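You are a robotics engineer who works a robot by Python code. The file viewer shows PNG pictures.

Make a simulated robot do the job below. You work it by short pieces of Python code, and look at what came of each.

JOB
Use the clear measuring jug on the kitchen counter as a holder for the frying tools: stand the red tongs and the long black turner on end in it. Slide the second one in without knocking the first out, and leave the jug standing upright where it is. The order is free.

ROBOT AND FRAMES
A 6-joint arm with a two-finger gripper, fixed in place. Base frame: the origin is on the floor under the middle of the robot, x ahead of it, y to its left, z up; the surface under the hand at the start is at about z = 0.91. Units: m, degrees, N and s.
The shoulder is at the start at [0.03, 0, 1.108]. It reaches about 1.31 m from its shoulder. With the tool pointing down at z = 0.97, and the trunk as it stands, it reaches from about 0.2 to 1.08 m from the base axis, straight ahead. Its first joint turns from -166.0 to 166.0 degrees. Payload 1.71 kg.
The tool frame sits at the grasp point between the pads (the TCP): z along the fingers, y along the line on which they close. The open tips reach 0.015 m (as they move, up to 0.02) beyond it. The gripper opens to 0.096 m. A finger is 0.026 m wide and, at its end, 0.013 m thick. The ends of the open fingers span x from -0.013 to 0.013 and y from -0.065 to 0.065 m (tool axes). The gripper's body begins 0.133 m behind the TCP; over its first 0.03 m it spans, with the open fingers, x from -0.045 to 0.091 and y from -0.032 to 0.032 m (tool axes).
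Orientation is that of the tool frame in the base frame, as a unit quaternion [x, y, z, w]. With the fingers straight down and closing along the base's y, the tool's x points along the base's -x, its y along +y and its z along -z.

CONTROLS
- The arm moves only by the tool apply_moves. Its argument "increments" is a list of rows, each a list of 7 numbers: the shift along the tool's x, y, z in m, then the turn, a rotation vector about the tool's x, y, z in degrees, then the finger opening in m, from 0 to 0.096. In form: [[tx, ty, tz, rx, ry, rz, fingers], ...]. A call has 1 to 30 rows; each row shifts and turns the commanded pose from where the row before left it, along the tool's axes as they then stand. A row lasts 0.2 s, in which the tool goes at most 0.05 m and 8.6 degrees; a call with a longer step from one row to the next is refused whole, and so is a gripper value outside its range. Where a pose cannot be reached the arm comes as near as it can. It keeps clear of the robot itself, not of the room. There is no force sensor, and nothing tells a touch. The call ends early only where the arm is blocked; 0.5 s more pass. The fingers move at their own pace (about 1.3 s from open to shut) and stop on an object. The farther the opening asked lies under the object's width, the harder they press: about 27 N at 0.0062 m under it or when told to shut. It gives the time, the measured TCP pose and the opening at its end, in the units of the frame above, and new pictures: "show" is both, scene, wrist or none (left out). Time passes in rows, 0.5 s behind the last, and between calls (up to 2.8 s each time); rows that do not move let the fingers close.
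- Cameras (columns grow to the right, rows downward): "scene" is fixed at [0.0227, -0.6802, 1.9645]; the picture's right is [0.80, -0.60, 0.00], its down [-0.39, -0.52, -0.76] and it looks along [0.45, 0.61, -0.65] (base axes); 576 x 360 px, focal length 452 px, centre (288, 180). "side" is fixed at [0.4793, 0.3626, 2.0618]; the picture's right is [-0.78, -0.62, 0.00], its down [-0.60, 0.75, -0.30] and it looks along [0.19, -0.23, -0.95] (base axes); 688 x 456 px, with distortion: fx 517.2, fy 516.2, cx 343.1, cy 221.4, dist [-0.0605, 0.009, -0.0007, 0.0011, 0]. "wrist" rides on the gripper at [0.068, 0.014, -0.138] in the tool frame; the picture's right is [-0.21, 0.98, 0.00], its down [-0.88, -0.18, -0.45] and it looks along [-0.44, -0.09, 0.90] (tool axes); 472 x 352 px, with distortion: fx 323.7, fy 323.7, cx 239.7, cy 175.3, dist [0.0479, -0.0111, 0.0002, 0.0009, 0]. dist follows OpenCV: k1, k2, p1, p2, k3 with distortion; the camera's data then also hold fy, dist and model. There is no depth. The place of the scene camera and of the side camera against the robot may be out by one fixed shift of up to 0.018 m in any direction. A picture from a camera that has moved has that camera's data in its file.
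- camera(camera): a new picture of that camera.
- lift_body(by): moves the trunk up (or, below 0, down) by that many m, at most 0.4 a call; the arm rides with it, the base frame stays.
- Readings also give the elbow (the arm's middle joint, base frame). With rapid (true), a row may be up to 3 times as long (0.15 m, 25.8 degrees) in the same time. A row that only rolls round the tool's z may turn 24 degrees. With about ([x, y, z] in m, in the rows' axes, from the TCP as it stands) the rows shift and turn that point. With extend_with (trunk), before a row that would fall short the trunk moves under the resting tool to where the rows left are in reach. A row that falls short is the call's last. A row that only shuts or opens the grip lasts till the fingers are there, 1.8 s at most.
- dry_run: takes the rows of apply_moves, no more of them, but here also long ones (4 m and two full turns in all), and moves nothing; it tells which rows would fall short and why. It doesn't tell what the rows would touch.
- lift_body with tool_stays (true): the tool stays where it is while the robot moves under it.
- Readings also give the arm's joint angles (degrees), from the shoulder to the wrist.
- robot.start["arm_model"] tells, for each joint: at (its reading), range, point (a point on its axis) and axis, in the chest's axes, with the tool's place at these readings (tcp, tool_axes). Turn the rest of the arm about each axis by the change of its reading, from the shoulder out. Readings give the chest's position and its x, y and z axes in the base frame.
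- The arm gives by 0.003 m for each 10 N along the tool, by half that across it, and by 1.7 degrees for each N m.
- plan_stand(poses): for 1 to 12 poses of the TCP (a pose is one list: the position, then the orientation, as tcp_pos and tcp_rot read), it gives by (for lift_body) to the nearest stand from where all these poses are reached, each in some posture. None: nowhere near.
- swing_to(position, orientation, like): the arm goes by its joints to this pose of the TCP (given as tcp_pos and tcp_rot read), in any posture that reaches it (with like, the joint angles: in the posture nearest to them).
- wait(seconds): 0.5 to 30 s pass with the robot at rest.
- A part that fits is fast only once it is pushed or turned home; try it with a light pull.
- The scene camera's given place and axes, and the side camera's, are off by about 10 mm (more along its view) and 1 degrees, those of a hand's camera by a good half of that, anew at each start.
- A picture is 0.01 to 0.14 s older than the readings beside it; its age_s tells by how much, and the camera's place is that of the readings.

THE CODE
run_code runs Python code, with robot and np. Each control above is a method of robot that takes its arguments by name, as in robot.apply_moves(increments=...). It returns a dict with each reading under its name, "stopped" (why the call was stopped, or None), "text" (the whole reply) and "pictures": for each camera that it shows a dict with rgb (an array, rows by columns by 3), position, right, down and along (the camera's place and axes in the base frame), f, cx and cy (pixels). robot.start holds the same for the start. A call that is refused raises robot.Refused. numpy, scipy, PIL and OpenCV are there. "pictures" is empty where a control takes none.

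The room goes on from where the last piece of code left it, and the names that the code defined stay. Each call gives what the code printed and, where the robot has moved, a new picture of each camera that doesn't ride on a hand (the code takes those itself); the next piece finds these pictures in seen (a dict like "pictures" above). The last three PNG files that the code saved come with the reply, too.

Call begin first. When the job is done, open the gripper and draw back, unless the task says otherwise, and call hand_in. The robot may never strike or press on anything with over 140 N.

Request:
begin()

```text
The code runs in /workdir/runs/start0.
time_s: 0.0
tcp_pos: [0.3315, 0.2735, 1.3519]
tcp_rot: [0.001, 1.0, 0.001, -0.001]
gripper_width: 0.0961
joint angles: [-44.6, -20.1, 0.0, 85.9, -0.5, 89.3, 44.6]
elbow: [-0.0924, -0.1212, 1.5766]
trunk travel left (down, up): [-0.275, 0.115]
chest position: [0.0181, 0.0001, 1.1076]
chest axes: [[0.9999, 0.0001, -0.0155], [-0.0001, 1.0, 0.0], [0.0155, 0.0, 0.9999]]
at 0 s; pictures: scene, side
```

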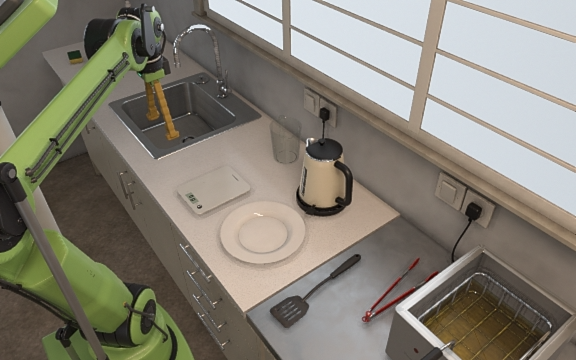

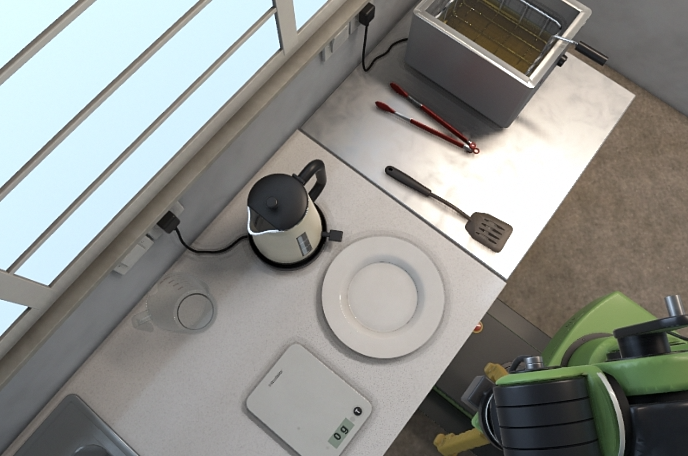

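```python
import numpy as np, cv2
from PIL import Image
print(robot.start.keys())
for k,v in robot.start.items():
    if k!='pictures': print(k, v)
for n,p in robot.start['pictures'].items():
    print(n,{k:(v if k!='rgb' else v.shape) for k,v in p.items()})
def save(img,name,s=2,box=None):
    if box is not None:
        x0,y0,x1,y1=box; img=img[y0:y1,x0:x1]
    Image.fromarray(cv2.resize(np.ascontiguousarray(img),None,fx=s,fy=s,interpolation=cv2.INTER_CUBIC)).save(name)
save(robot.start['pictures']['scene']['rgb'],'scene.png',2.5)
save(robot.start['pictures']['side']['rgb'],'side.png',2.2)
w=robot.camera(camera='wrist')
print({k:(v if k!='rgb' else v.shape) for k,v in w['pictures']['wrist'].items()})
save(w['pictures']['wrist']['rgb'],'wrist.png',2)
```

```text
dict_keys(['stopped', 'text', 'time_s', 'tcp_pos', 'tcp_rot', 'gripper_width', 'joint angles', 'elbow', 'trunk travel left (down, up)', 'chest position', 'chest axes', 'pictures', 'arm_model'])
stopped None
text time_s: 0.0
tcp_pos: [0.3315, 0.2735, 1.3519]
tcp_rot: [0.001, 1.0, 0.001, -0.001]
gripper_width: 0.0961
joint angles: [-44.6, -20.1, 0.0, 85.9, -0.5, 89.3, 44.6]
elbow: [-0.0924, -0.1212, 1.5766]
trunk travel left (down, up): [-0.275, 0.115]
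chest position: [0.0181, 0.0001, 1.1076]
chest axes: [[0.9999, 0.0001, -0.0155], [-0.0001, 1.0, 0.0], [0.0155, 0.0, 0.9999]]
time_s 0.0
tcp_pos [0.3315, 0.2735, 1.3519]
tcp_rot [0.001, 1.0, 0.001, -0.001]
gripper_width 0.0961
joint angles [-44.6, -20.1, 0.0, 85.9, -0.5, 89.3, 44.6]
elbow [-0.0924, -0.1212, 1.5766]
trunk travel left (down, up) [-0.275, 0.115]
chest position [0.0181, 0.0001, 1.1076]
chest axes [[0.9999, 0.0001, -0.0155], [-0.0001, 1.0, 0.0], [0.0155, 0.0, 0.9999]]
arm_model {'at': [-44.63, -20.09, 0.0, 85.89, -0.51, 89.34, 44.62], 'range': [[-164.0, 164.0], [-52.0, 84.0], [0.0, 0.0], [28.0, 167.0], [-164.0, 164.0], [-115.0, 115.0], [-172.0, 172.0]], 'point': [[0.0156, 0.0, -0.1774], [0.0128, 0.0, 0.0006], [-0.026, -0.0362, 0.1407], [-0.1165, -0.1205, 0.4675], [0.2101, 0.2024, 0.5056], [0.2812, 0.2726, 0.5067], [0.2832, 0.2728, 0.4417]], 'axis': [[0.0155, 0.0, -0.9999], [0.0, 0.0, 0.0], [0.0, 0.0, 0.0], [0.0, 0.0, 0.0], [0.7116, 0.7025, 0.0111], [-0.7023, 0.7116, -0.0197], [0.0299, 0.0018, -0.9996]], 'slides': [False, False, False, False, False, False, False], 'tcp': [0.2888, 0.2731, 0.2548], 'tool_axes': [[-0.9996, -0.0002, -0.0299], [-0.0003, 1.0, 0.0018], [0.0299, 0.0018, -0.9996]]}
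scene {'position': array([ 0.0227, -0.6802,  1.9645]), 'right': array([ 0.8014, -0.5981,  0.    ]), 'down': array([-0.3909, -0.5237, -0.757 ]), 'along': array([ 0.4528,  0.6066, -0.6535]), 'f': 452.1, 'cx': 288.0, 'cy': 180.0, 'age_s': 0.084, 'rgb': (360, 576, 3)}
wrist {'position': array([0.2632, 0.2856, 1.4907]), 'right': array([0.2041, 0.9789, 0.0026]), 'down': array([ 0.8769, -0.1839,  0.444 ]), 'along': array([ 0.4352, -0.0884, -0.896 ]), 'f': 323.7, 'cx': 239.7, 'cy': 175.3, 'fy': 323.7, 'dist': array([ 0.0479, -0.0111,  0.0002,  0.0009,  0.    ]), 'model': 'radial', 'age_s': 0.069, 'rgb': (352, 472, 3)}
side {'position': array([0.4793, 0.3626, 2.0618]), 'right': array([-0.781 , -0.6245,  0.    ]), 'down': array([-0.5959,  0.7452, -0.2994]), 'along': array([ 0.187 , -0.2338, -0.9541]), 'f': 517.2, 'cx': 343.1, 'cy': 221.4, 'fy': 516.2, 'dist': array([-0.0605,  0.009 , -0.0007,  0.0011,  0.    ]), 'model': 'radial', 'age_s': 0.09, 'rgb': (456, 688, 3)}
{'position': array([0.2632, 0.2856, 1.4907]), 'right': array([0.2041, 0.9789, 0.0026]), 'down': array([ 0.8769, -0.1839,  0.444 ]), 'along': array([ 0.4352, -0.0884, -0.896 ]), 'f': 323.7, 'cx': 239.7, 'cy': 175.3, 'fy': 323.7, 'dist': array([ 0.0479, -0.0111,  0.0002,  0.0009,  0.    ]), 'model': 'radial', 'age_s': 0.069, 'rgb': (352, 472, 3)}
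at 0 s; pictures: scene.png, side.png, wrist.png
```

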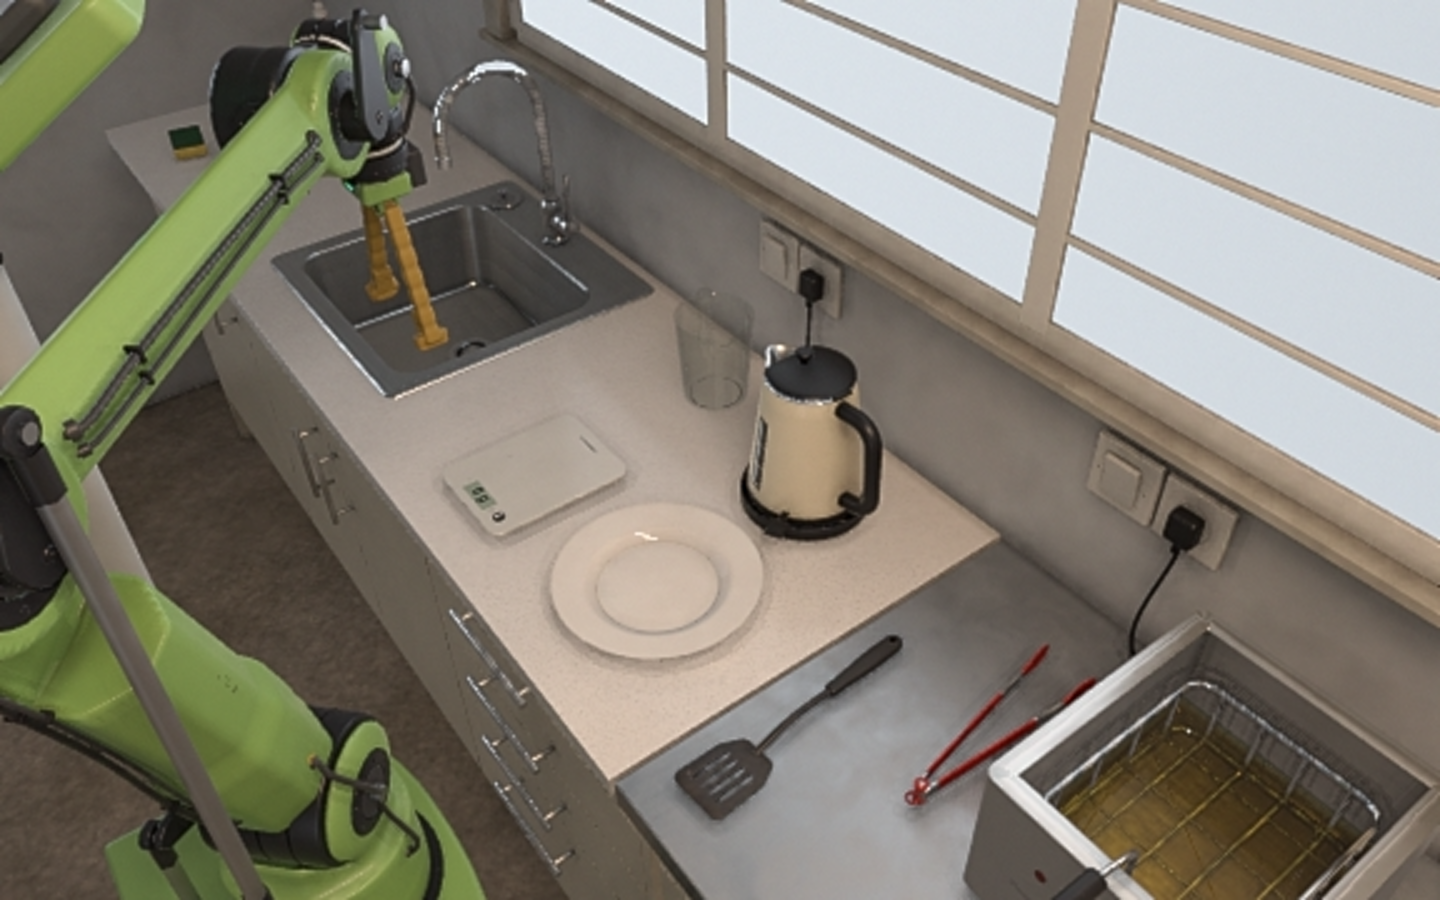

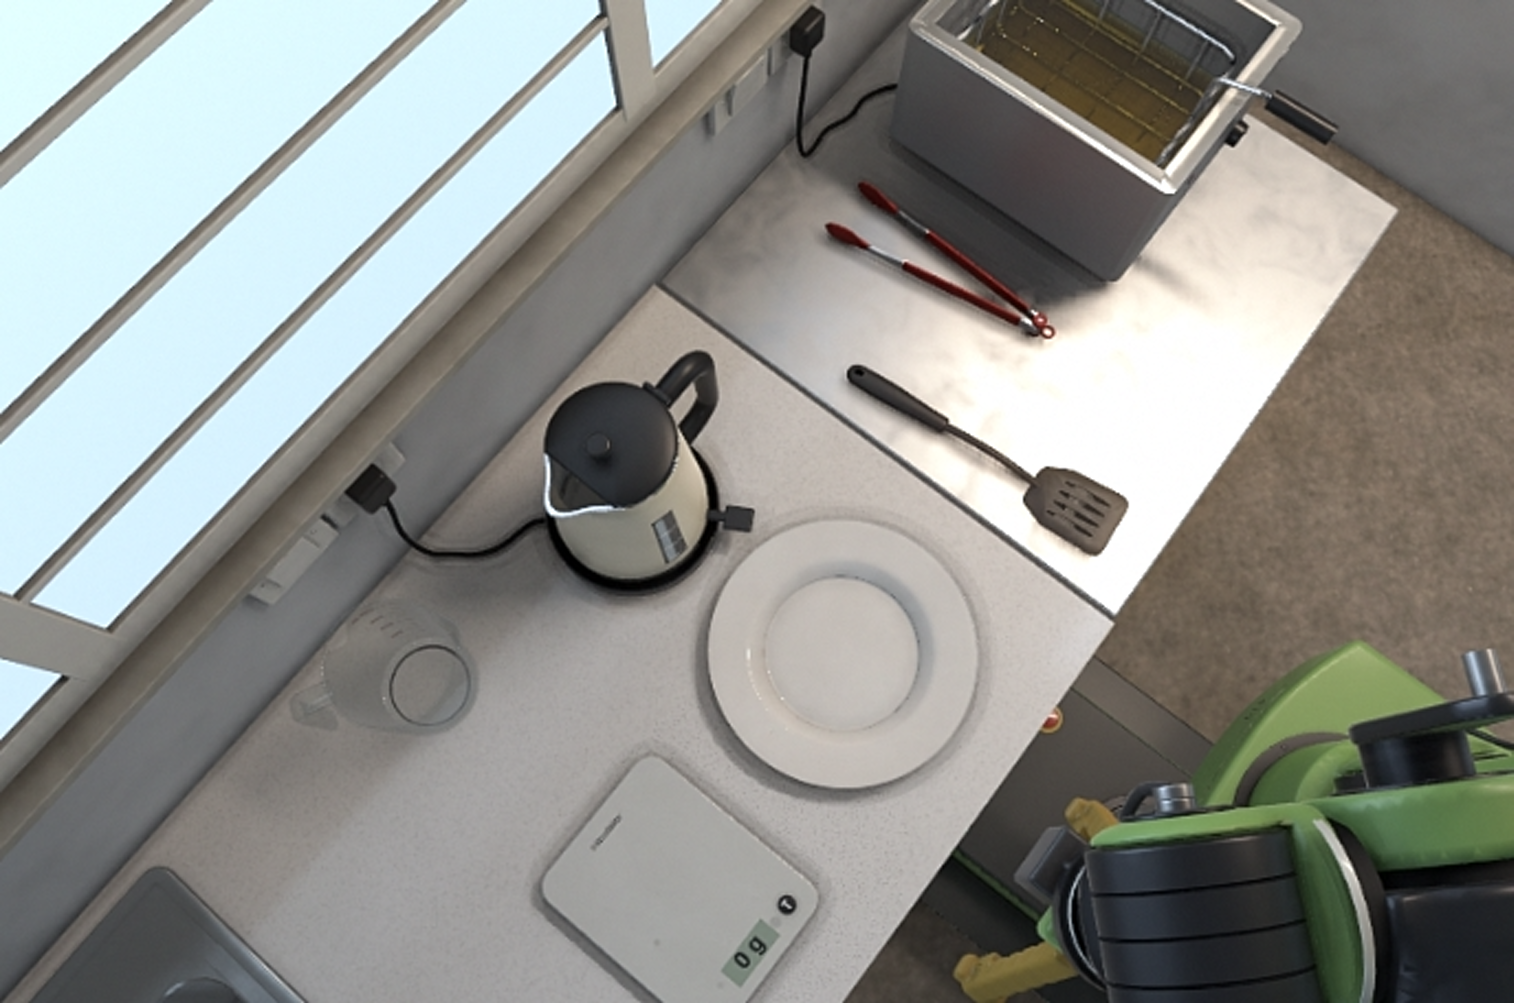

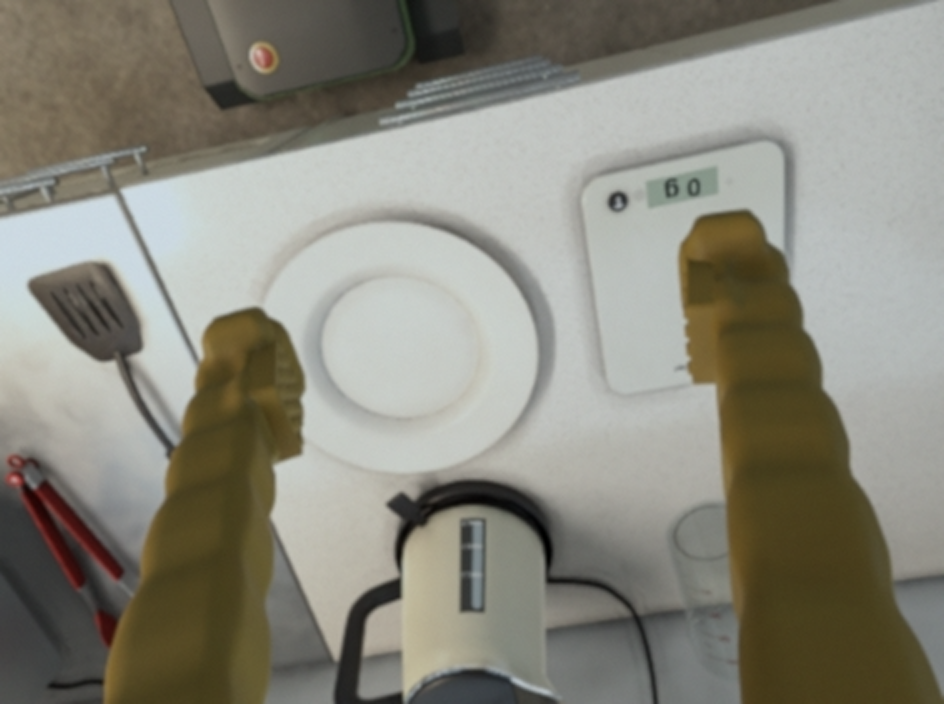

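```python
from scipy.spatial.transform import Rotation as Rot
np.set_printoptions(precision=4,suppress=True)
def KD(p):
    K=np.array([[p['f'],0,p['cx']],[0,p.get('fy',p['f']),p['cy']],[0,0,1.]]); return K,np.array(p.get('dist',np.zeros(5)),float)
def RC(p): return np.array([p['right'],p['down'],p['along']],float)
def ray(p,u,v):
    K,D=KD(p); x=cv2.undistortPoints(np.array([[[u,v]]],float),K,D)[0,0]
    d=RC(p).T@np.array([x[0],x[1],1]); return np.array(p['position'],float),d/np.linalg.norm(d)
def onz(p,u,v,z):
    o,d=ray(p,u,v); return o+d*(z-o[2])/d[2]
def proj(p,P):
    P=np.atleast_2d(np.array(P,float)); K,D=KD(p); Q=(P-p['position'])@RC(p).T
    return cv2.projectPoints(Q,np.zeros(3),np.zeros(3),K,D)[0][:,0]
def tri(obs):
    A=np.zeros((3,3));b=np.zeros(3);rs=[]
    for p,u,v in obs:
        o,d=ray(p,u,v);M=np.eye(3)-np.outer(d,d);A+=M;b+=M@o;rs.append((o,M))
    X=np.linalg.solve(A,b); return X,[round(float(np.linalg.norm(M@(X-o))),4) for o,M in rs]
S0=robot.start['pictures']['scene'];D0=robot.start['pictures']['side'];W0=w['pictures']['wrist']
def t2(s,d,wv=None):
    o=[(S0,s[0]/2.5,s[1]/2.5),(D0,d[0]/2.2,d[1]/2.2)]
    if wv: o.append((W0,wv[0]/2,wv[1]/2))
    return tri(o)
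print('jug base',t2((716,388),(430,685),(702,532)))
print('counter corner front',t2((610,780),(1115,620),(117,191)))
print('counter corner back',t2((1000,537),(657,286),(335,660)))
print('turner handle end',t2((895,642),(855,374)))
print('turner handle neck',t2((832,688),(945,425)))
print('turner blade root',t2((760,748),(1032,482),(120,356)))
print('tongs ring',t2((911,797),(1047,332),(15,463)))
print('tongs tip1',t2((1047,647),(826,227)))
print('tongs tip2',t2((1095,681),(860,184)))
print('kettle knob',t2((804,354),(598,445)))
save(S0['rgb'],'a.png',8,(250,100,330,180))
save(D0['rgb'],'b.png',8,(120,260,230,345))
save(D0['rgb'],'c.png',5,(360,70,530,260))
```

```text
jug base (array([0.8456, 0.4432, 0.8874]), [0.0066, 0.012, 0.0065])
counter corner front (array([ 0.3305, -0.0522,  0.8996]), [0.0107, 0.0113, 0.0057])
counter corner back (array([ 0.9522, -0.0487,  0.8961]), [0.0049, 0.009, 0.0051])
turner handle end (array([ 0.7101, -0.0988,  0.8982]), [0.008, 0.008])
turner handle neck (array([ 0.5976, -0.1092,  0.9077]), [0.0099, 0.0099])
turner blade root (array([ 0.4832, -0.1208,  0.9037]), [0.0099, 0.0104, 0.0058])
tongs ring (array([ 0.5689, -0.2697,  0.9187]), [0.0072, 0.0102, 0.0048])
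tongs tip1 (array([ 0.843 , -0.2193,  0.9099]), [0.0065, 0.0065])
tongs tip2 (array([ 0.8456, -0.2873,  0.9138]), [0.0065, 0.0065])
kettle knob (array([0.7981, 0.1865, 1.1228]), [0.0034, 0.0034])
at 0 s; pictures: a.png, b.png, c.png
```

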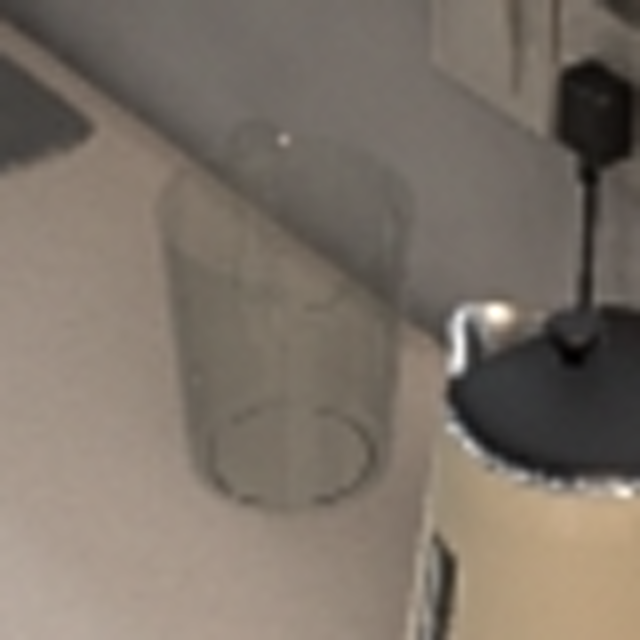

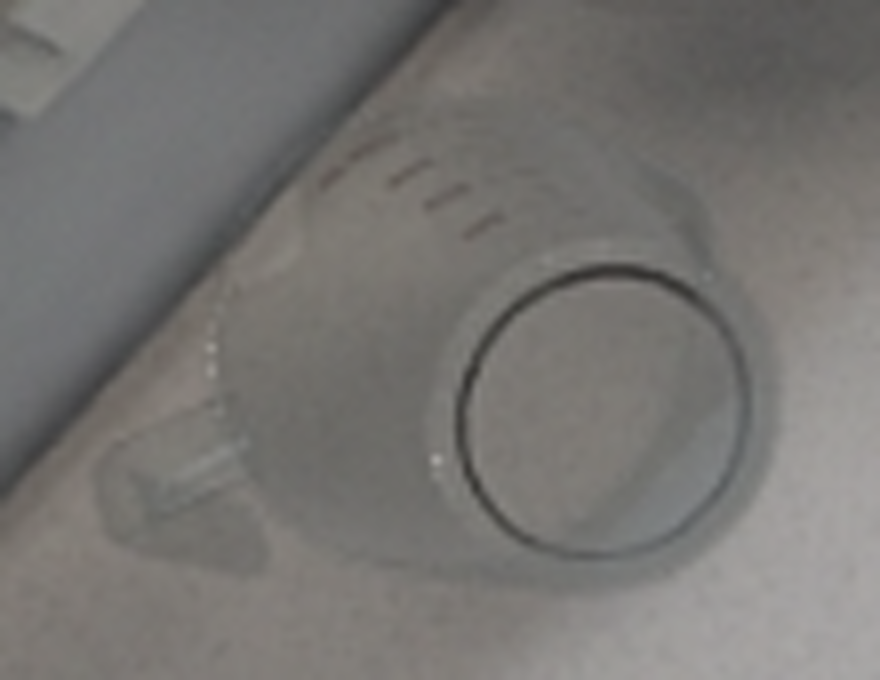

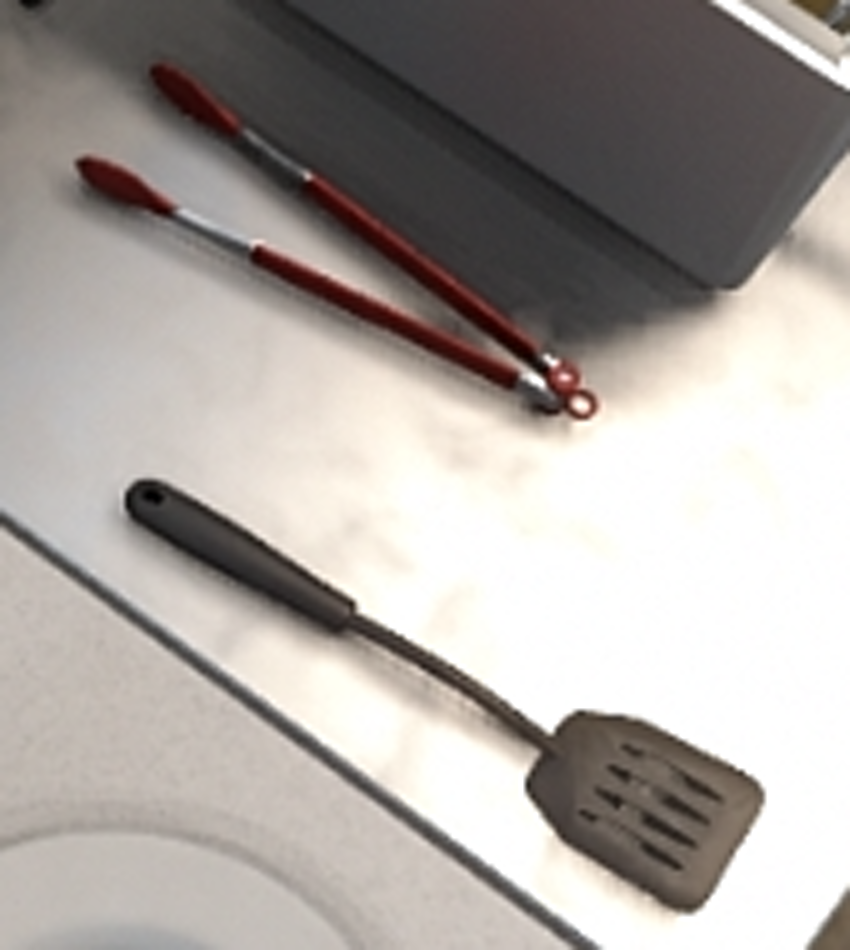

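```python
st={'r':robot.start,'g':0.096}
def pose():
    r=st['r']; return np.array(r['tcp_pos'],float),Rot.from_quat(r['tcp_rot'])
def rows_to(p0,R0,p1,R1,g,step=0.04,astep=7.0):
    rv=(R0.inv()*R1).as_rotvec(); d=np.array(p1)-p0
    n=int(max(1,np.ceil(np.linalg.norm(d)/step),np.ceil(np.degrees(np.linalg.norm(rv))/astep)))
    rows=[];R=R0
    for i in range(n):
        rows.append([*map(float,R.inv().apply(d/n)),*map(float,np.degrees(rv/n)),float(g)]); R=R*Rot.from_rotvec(rv/n)
    return rows
def do(rows,show=None):
    for i in range(0,len(rows),30):
        r=robot.apply_moves(increments=rows[i:i+30]); st['r']=r
        if r['stopped']: print('STOPPED',r['stopped']); print(r['text']); return False
    return True
def rep():
    r=st['r']; print('t',r['time_s'],'pos',r['tcp_pos'],'rot',r['tcp_rot'],'w',r['gripper_width'],'J',r['joint angles'],'trunk',r['trunk travel left (down, up)'])
def go(p1,R1=None,g=None,step=0.04,astep=7.0,quiet=False):
    p0,R0=pose()
    if R1 is None: R1=R0
    if g is not None: st['g']=g
    ok=do(rows_to(p0,R0,p1,R1,st['g'],step,astep))
    p,R=pose()
    if not quiet: rep(); print('  err',p-np.array(p1),round(np.degrees((R.inv()*R1).magnitude()),2))
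    return ok
def dry(ways):
    p0,R0=pose();rows=[]
    for p1,R1 in ways:
        rows+=rows_to(p0,R0,p1,R1,st['g'],10,170); p0,R0=np.array(p1,float),R1
    print(robot.dry_run(increments=rows)['text'])
RD=Rot.from_quat([0,1,0,0])
def ori(yaw=0,pitch=0,roll=0):
    # pitch>0 : fingers tilt from down toward heading 'yaw'; roll about the tool z
    return Rot.from_euler('z',yaw,degrees=True)*Rot.from_euler('y',-pitch,degrees=True)*RD*Rot.from_euler('z',roll,degrees=True)
V={}
def wr(name,s=2):
    r=robot.camera(camera='wrist'); p=r['pictures']['wrist']; p['tcp']=pose(); V[name]=p; save(p['rgb'],name+'.png',s); return p
V['w0']=W0; W0['tcp']=pose()
go([0.58,0.44,1.30],ori(0,10))
wr('j1')
go([0.66,0.44,1.22],ori(0,10))
wr('j2')
```

```text
t 2.8 pos [0.5788, 0.4392, 1.3037] rot [0.001, 0.996, 0.001, 0.087] w 0.0961 J [-42.4, 10.6, 0.0, 94.8, -7.3, 81.9, 43.0] trunk [-0.275, 0.115]
  err [-0.0012 -0.0008  0.0037] 0.16
t 3.9 pos [0.6579, 0.4386, 1.2216] rot [-0.004, 0.996, -0.001, 0.088] w 0.0961 J [-38.2, 19.1, 0.0, 102.8, -7.0, 81.4, 38.3] trunk [-0.275, 0.115]
  err [-0.0021 -0.0014  0.0016] 0.48
at 4 s; pictures: scene, side, j1.png, j2.png
```

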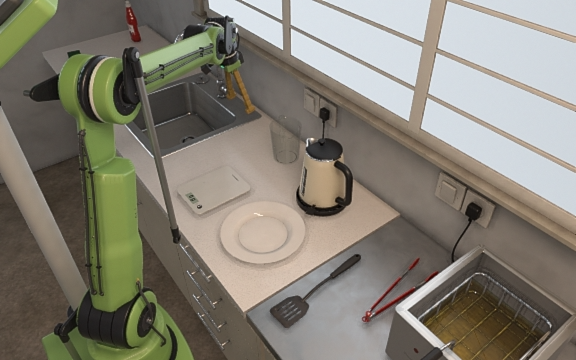

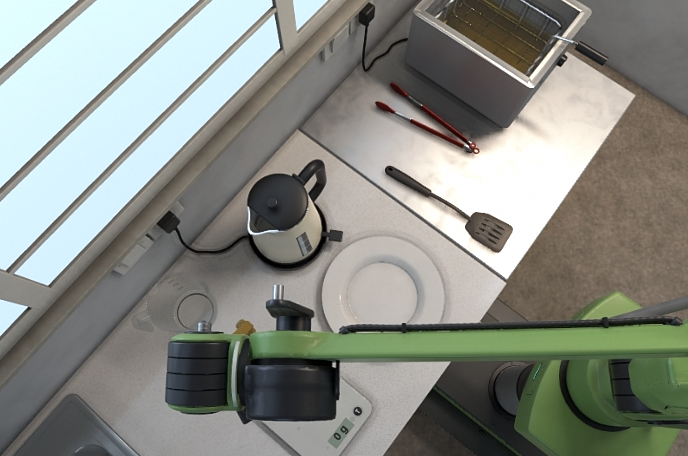

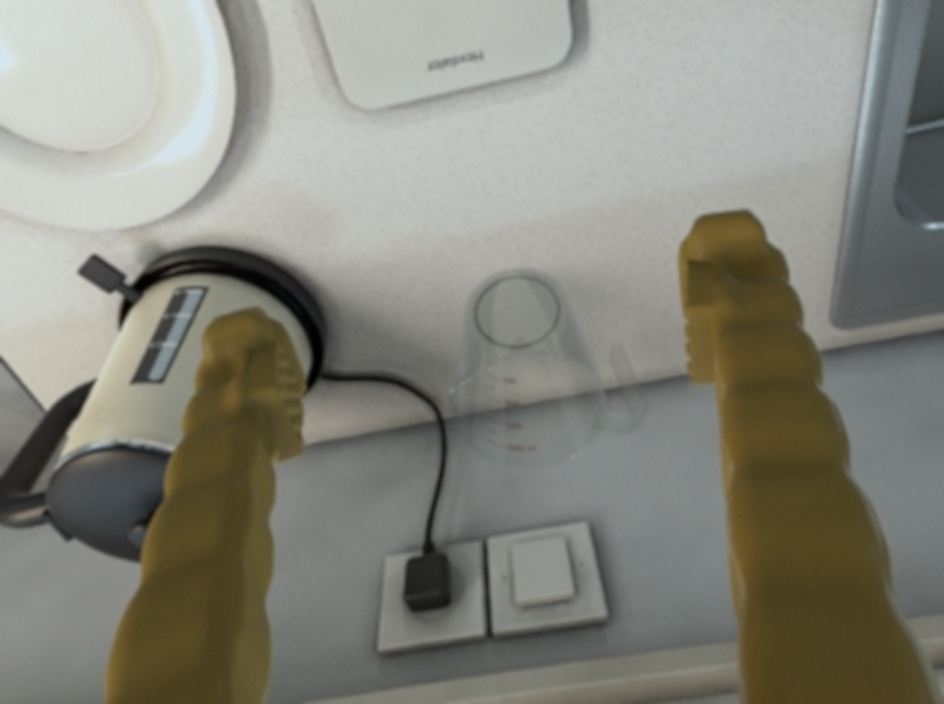

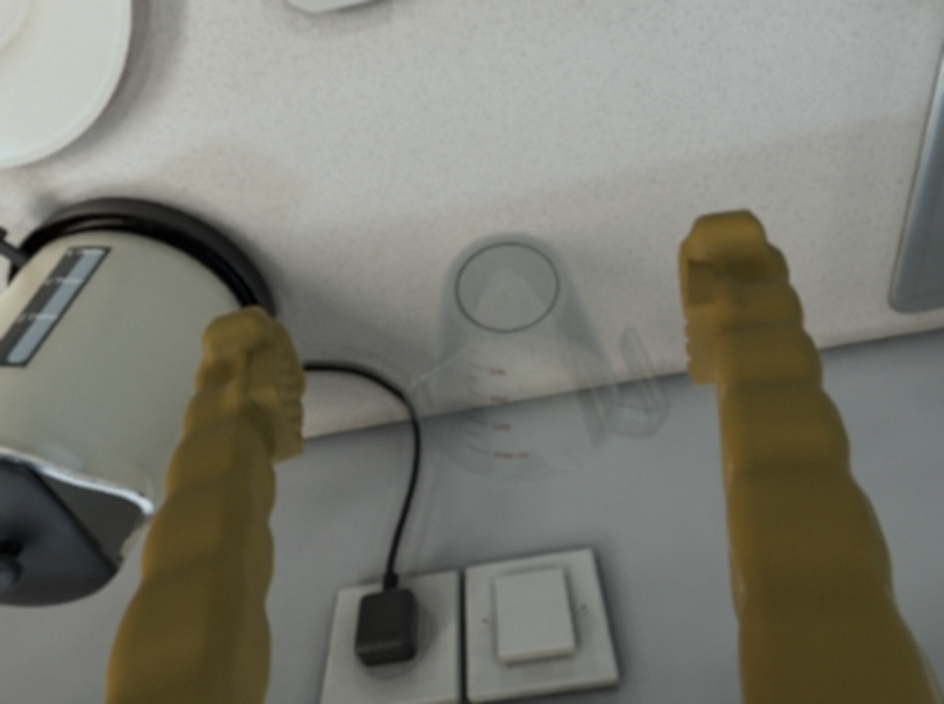

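```python
def settle():
    st['r']=robot.wait(seconds=0.5)
settle(); rep(); wr('j2')
go([0.70,0.60,1.22],ori(-40,20)); settle(); wr('j3')
go([0.62,0.34,1.24],ori(20,35)); settle(); wr('j4')
```

```text
t 4.4 pos [0.6579, 0.4389, 1.2219] rot [-0.004, 0.996, -0.001, 0.089] w 0.0961 J [-38.3, 19.1, 0.0, 102.8, -7.0, 81.4, 38.4] trunk [-0.275, 0.115]
t 6.2 pos [0.702, 0.6025, 1.2169] rot [0.339, 0.925, -0.059, 0.162] w 0.0961 J [-48.4, 39.6, 0.0, 93.6, -20.6, 89.0, 89.0] trunk [-0.275, 0.115]
  err [ 0.002   0.0025 -0.0031] 0.29
t 9.0 pos [0.6181, 0.3377, 1.2411] rot [-0.166, 0.939, 0.055, 0.295] w 0.0961 J [-33.7, -2.0, 0.0, 109.2, -9.7, 55.3, 16.6] trunk [-0.275, 0.115]
  err [-0.0019 -0.0023  0.0011] 0.35
at 9 s; pictures: scene, side, j2.png, j3.png, j4.png
```

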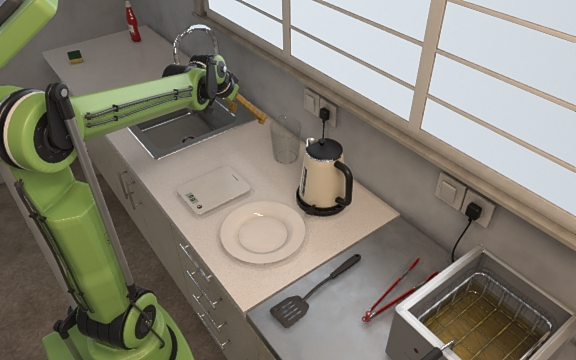

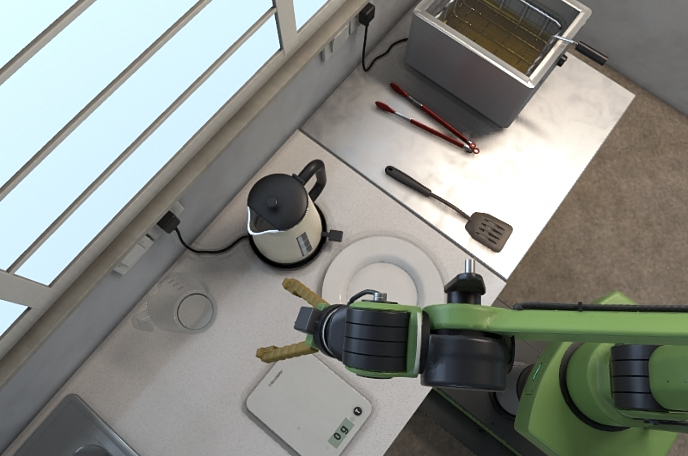

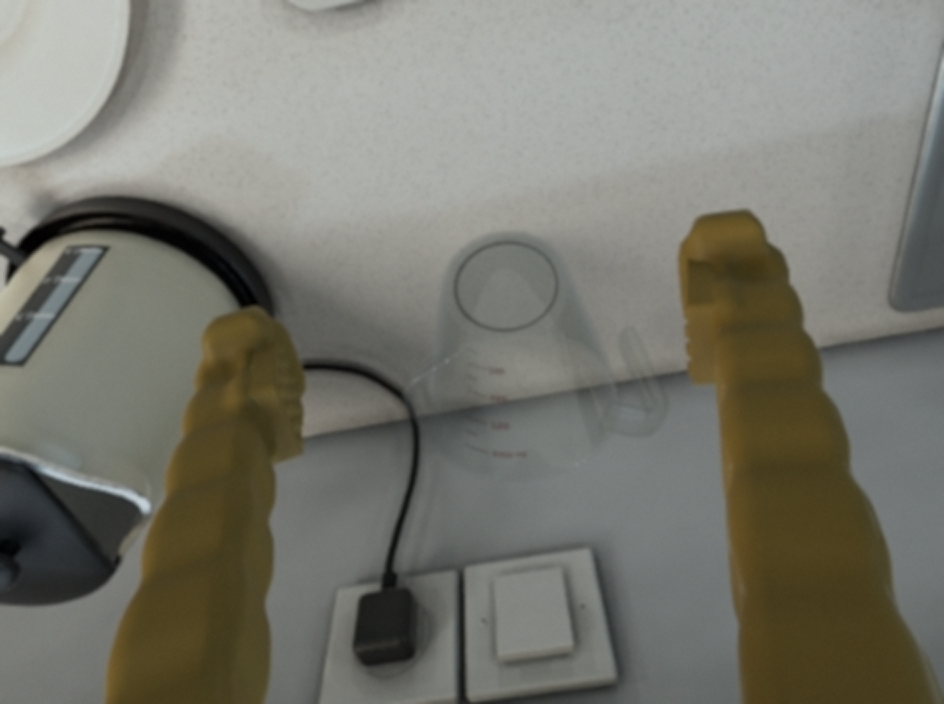

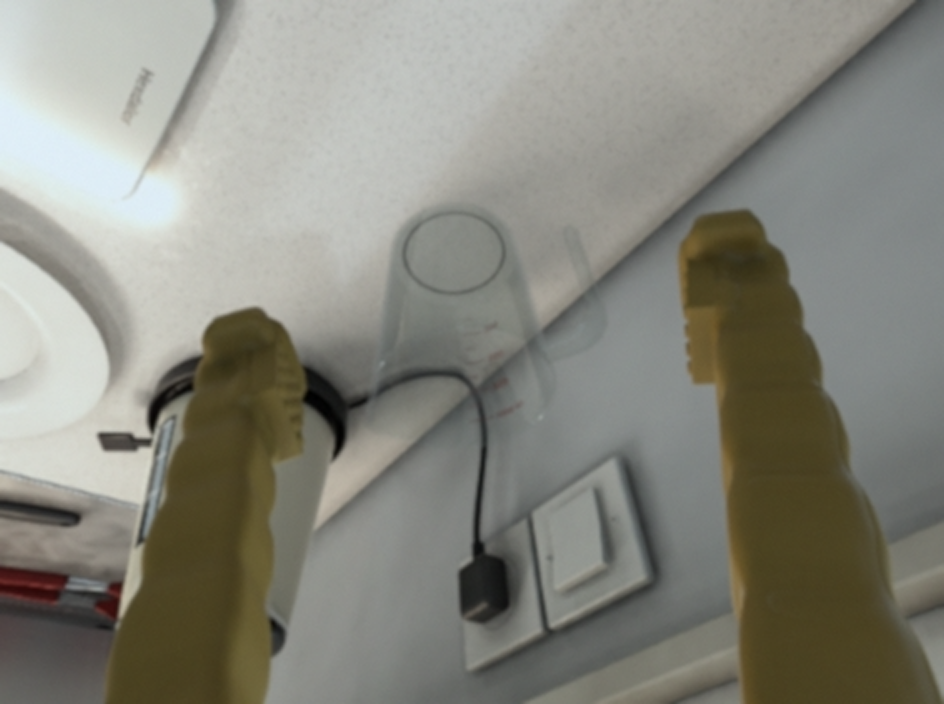

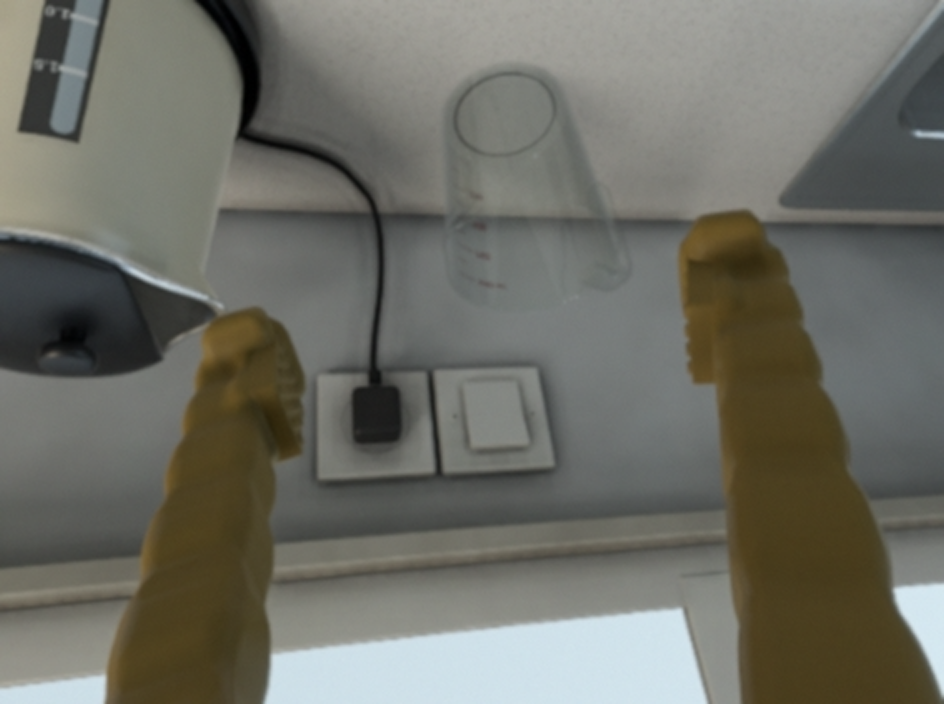

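```python
def tw(**k): return tri([(V[n],u/2,v/2) for n,(u,v) in k.items()])
print('jug ring',tw(j2=(506,286),j3=(454.5,252.5),j4=(505,114)))
print('switch plate top-right',tw(j2=(617,683),j3=(654,581),j4=(555,467)))
print('switch plate bot-right',tw(j2=(590,549),j3=(617,457),j4=(538,367)))
print('1000ml',tw(j2=(508,455),j3=(507,409),j4=(492,285)))
def enh(img,box,s,name):
    x0,y0,x1,y1=box; c=img[y0:y1,x0:x1].astype(np.float32)
    c=cv2.resize(c,None,fx=s,fy=s,interpolation=cv2.INTER_CUBIC)
    b=cv2.GaussianBlur(c,(0,0),s*8); c=cv2.GaussianBlur(c,(0,0),s*0.5)
    o=np.clip(128+(c-b)*6,0,255).astype(np.uint8); 
    if name: Image.fromarray(o).save(name)
    return o
enh(V['j2']['rgb'],(190,100,345,255),6,'a.png')
enh(V['j3']['rgb'],(165,90,320,245),6,'b.png')
enh(V['j4']['rgb'],(200,20,340,170),6,'c.png')
```

```text
jug ring (array([0.8324, 0.4396, 0.9017]), [0.0006, 0.0021, 0.0015])
switch plate top-right (array([0.9457, 0.4662, 1.16  ]), [0.0007, 0.0021, 0.0026])
switch plate bot-right (array([0.9416, 0.4663, 1.0743]), [0.0003, 0.002, 0.0022])
1000ml (array([0.8869, 0.4228, 1.0295]), [0.0006, 0.0006, 0.0012])
at 9 s; pictures: a.png, b.png, c.png
```

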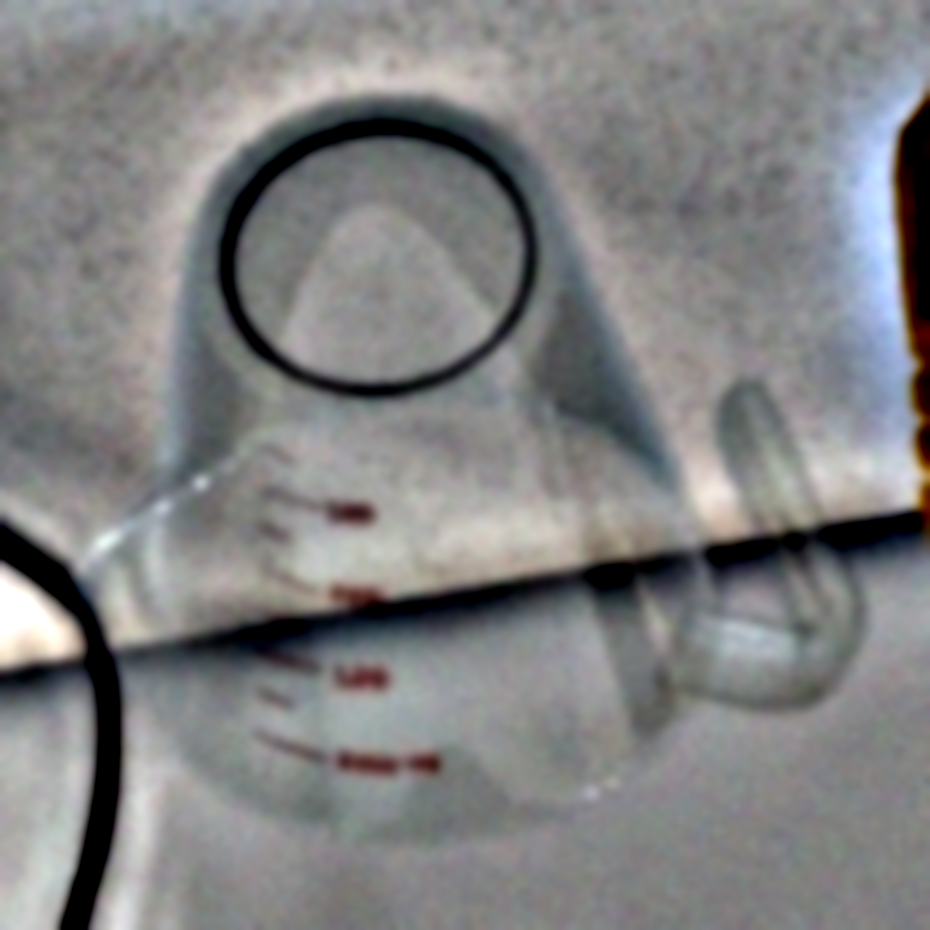

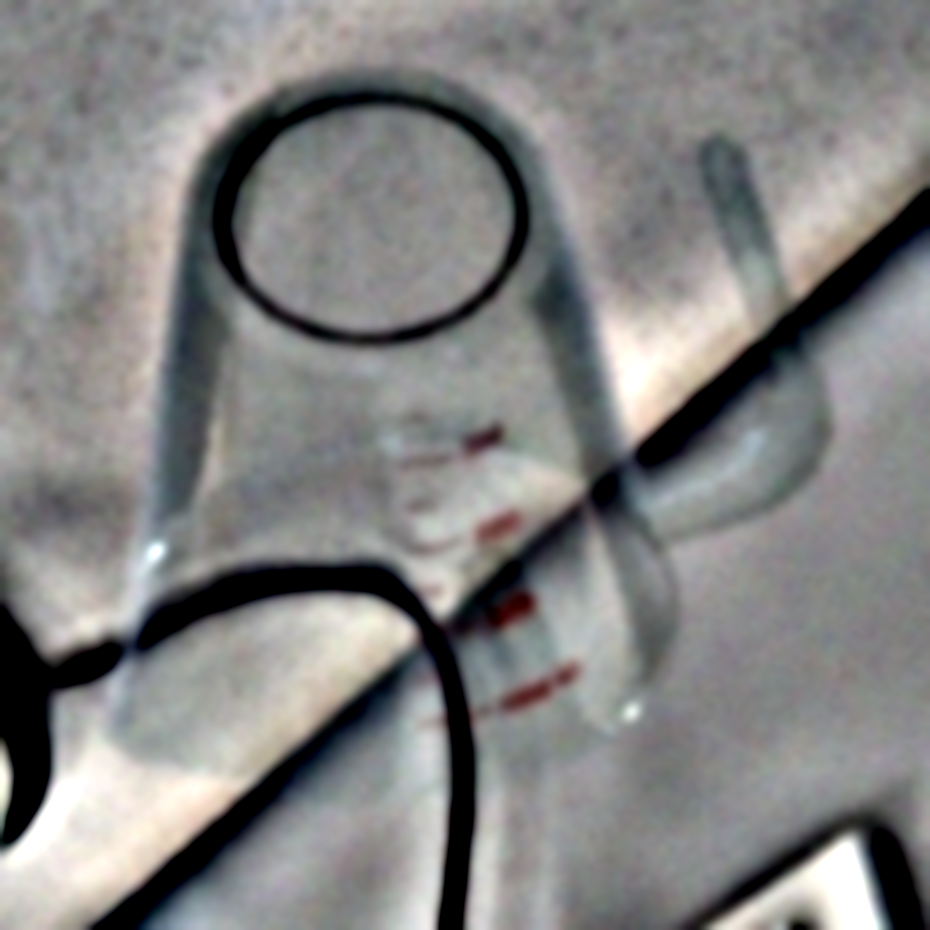

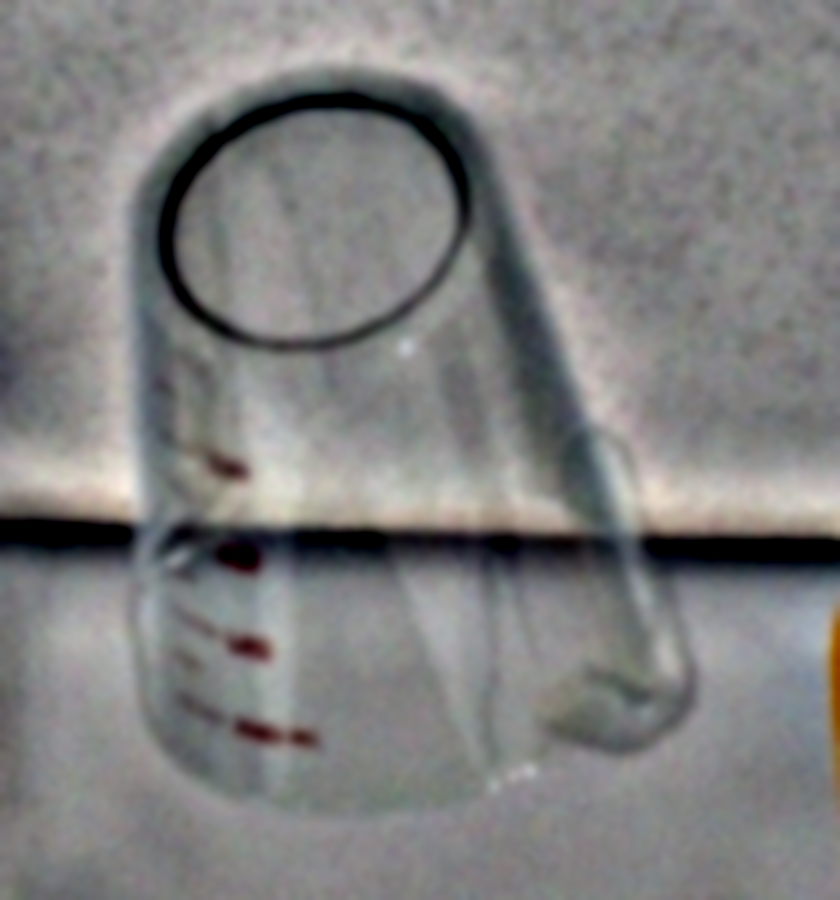

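```python
go([0.52,0.1,1.27],ori(0,0)); settle(); wr('t0')
go([0.52,-0.17,1.18],ori(0,0)); settle(); wr('t1')
go([0.60,-0.17,1.12],ori(0,-15)); settle(); wr('t2')
```

```text
t 11.4 pos [0.5211, 0.099, 1.2714] rot [-0.001, 1.0, 0.001, 0.001] w 0.0961 J [-12.0, -9.0, 0.0, 98.7, -0.1, 89.0, 11.9] trunk [-0.275, 0.115]
  err [ 0.0011 -0.001   0.0014] 0.2
t 13.5 pos [0.5213, -0.0776, 1.211] rot [-0.001, 1.0, 0.001, -0.002] w 0.0961 J [9.4, -7.5, 0.0, 106.7, 0.2, 89.3, -9.5] trunk [-0.275, 0.115]
  err [0.0013 0.0924 0.031 ] 0.28
t 14.2 pos [0.5214, -0.0774, 1.2115] rot [-0.001, 1.0, 0.0, -0.002] w 0.0961 J [9.3, -7.6, 0.0, 106.7, 0.1, 89.3, -9.5] trunk [-0.275, 0.115]
  err [-0.0786  0.0926  0.0915] 14.77
at 15 s; pictures: scene, side, t0.png, t1.png, t2.png
```

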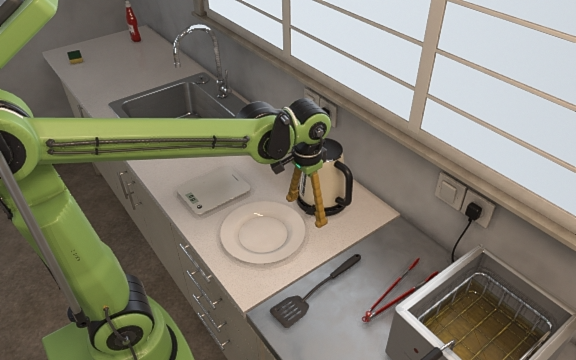

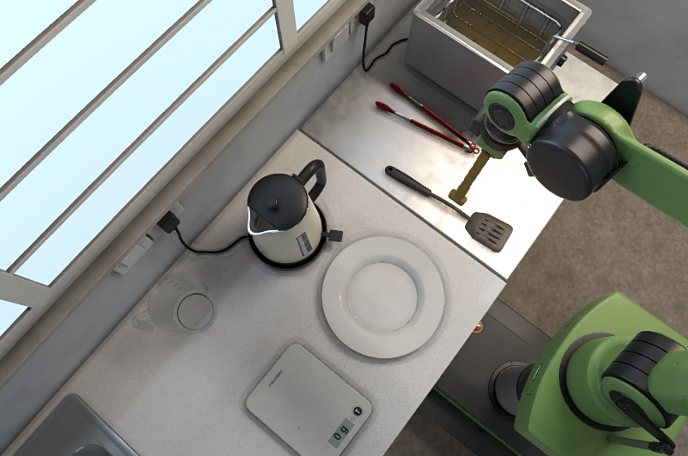

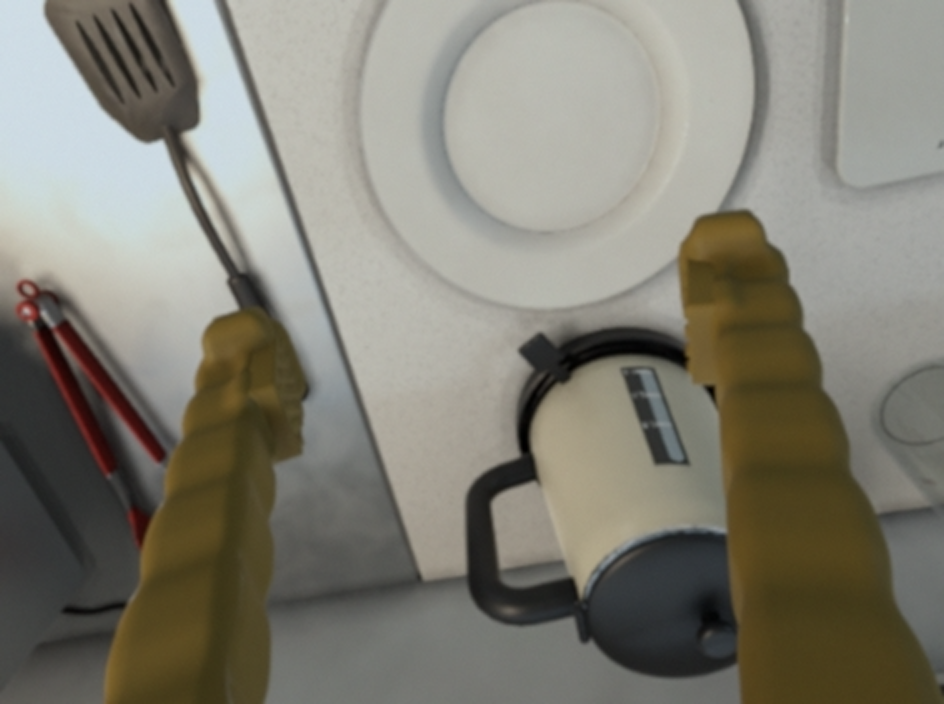

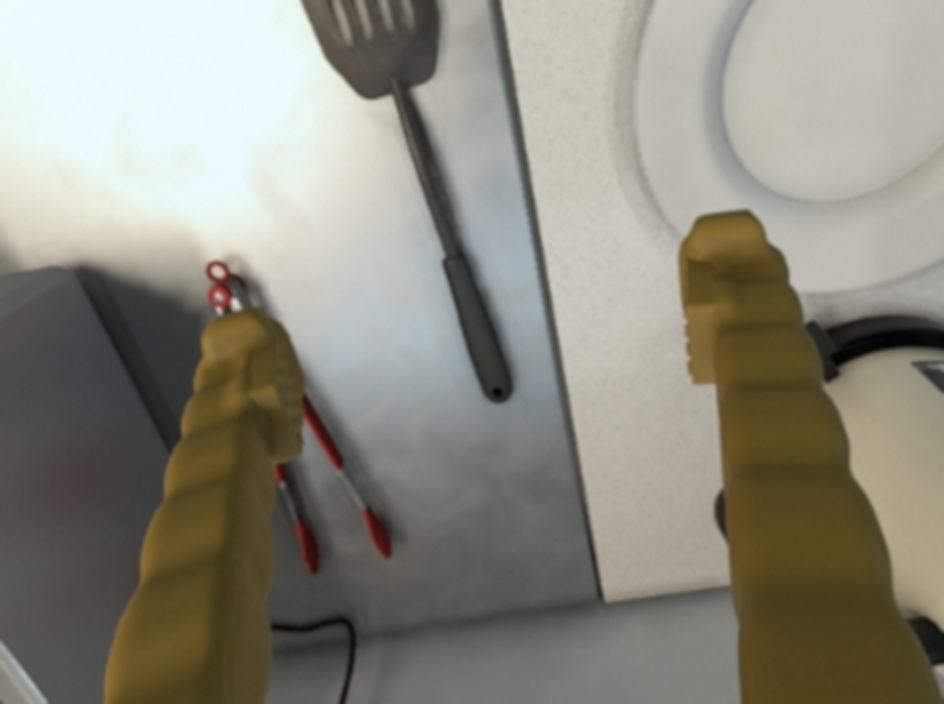

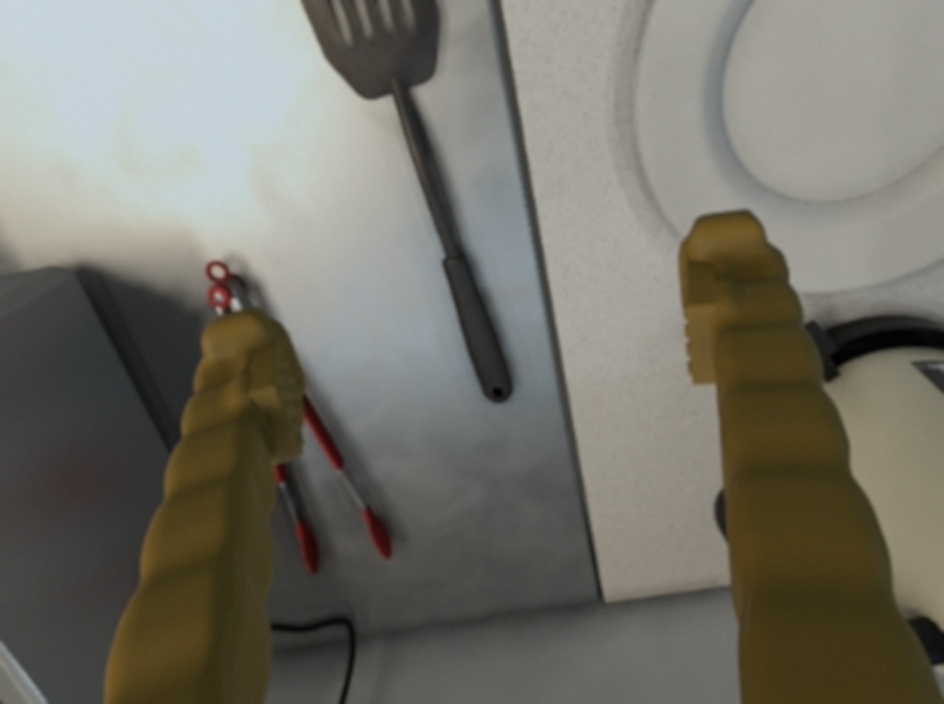

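```python
dry([([0.52,-0.17,1.18],ori(0,0))])
print('--')
dry([([0.60,-0.17,1.12],ori(0,-15))])
def ps(lst):
    r=robot.plan_stand(poses=[[*map(float,p),*map(float,R.as_quat())] for p,R in lst]); return r['text']
print(ps([([0.52,-0.17,1.18],ori(0,0))]))
print(ps([([0.60,-0.11,0.92],ori(0,0))]))
print(ps([([0.60,-0.11,0.92],ori(0,40))]))
print(ps([([0.70,-0.26,0.92],ori(0,-40))]))
```

```text
would fall short: row 1 (row 1: the arm would meet the robot's body; short by 0.098 m and 0.0 degrees; the last pose is in reach with the trunk moved by 0.05 m; with extend_with the robot looks for a place from which the rows are in reach)
--
would fall short: row 1 (row 1: the arm would meet the robot's body; short by 0.152 m and 15.0 degrees; another posture of the arm reaches the last pose; with extend_with the robot looks for a place from which the rows are in reach)
by: 0.1
by: 0.0
by: 0.0
by: None
at 15 s; pictures: scene, side
```

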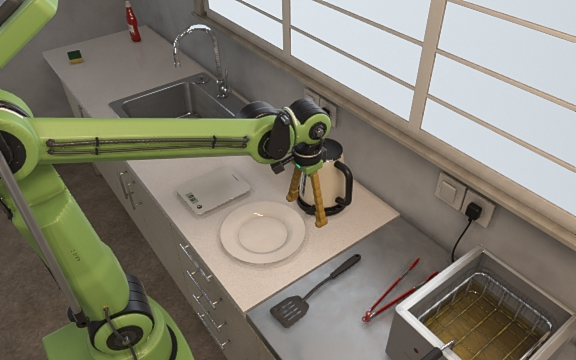

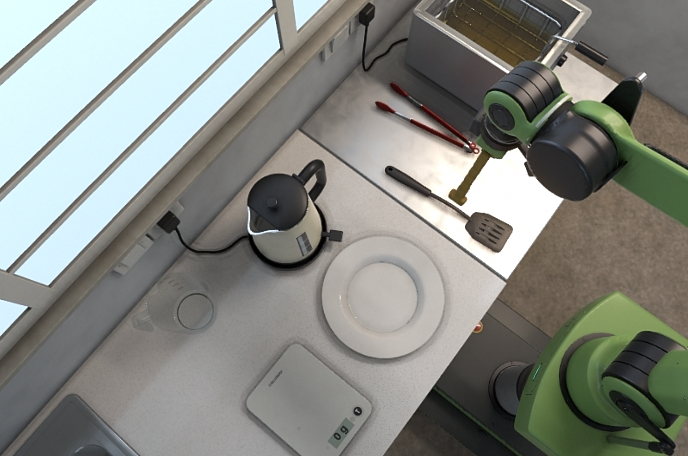

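```python
st['r']=robot.lift_body(by=0.11); rep()
dry([([0.60,-0.10,1.25],ori(0,-10)),([0.66,-0.20,1.18],ori(0,-15))])
for th in (-15,-20,-25,-30):
    print(th,ps([([0.74,-0.255,0.92],ori(0,th))]))
for th in (30,45,55):
    print(th,ps([([0.51,-0.115,0.92],ori(0,th))]))
```

```text
t 16.6 pos [0.5213, -0.0785, 1.3195] rot [-0.001, 1.0, 0.0, -0.002] w 0.0961 J [9.4, -7.7, 0.0, 106.8, 0.1, 89.3, -9.5] trunk [-0.385, 0.005]
would fall short: row 1, 2 (row 1: the arm would meet the robot's body; short by 0.105 m and 10.0 degrees; another posture of the arm reaches the last pose; with extend_with the robot looks for a place from which the rows are in reach)
-15 by: 0.0
-20 by: 0.0
-25 by: 0.0
-30 by: None
30 by: -0.1
45 by: -0.2
55 by: -0.3
at 17 s; pictures: scene, side
```

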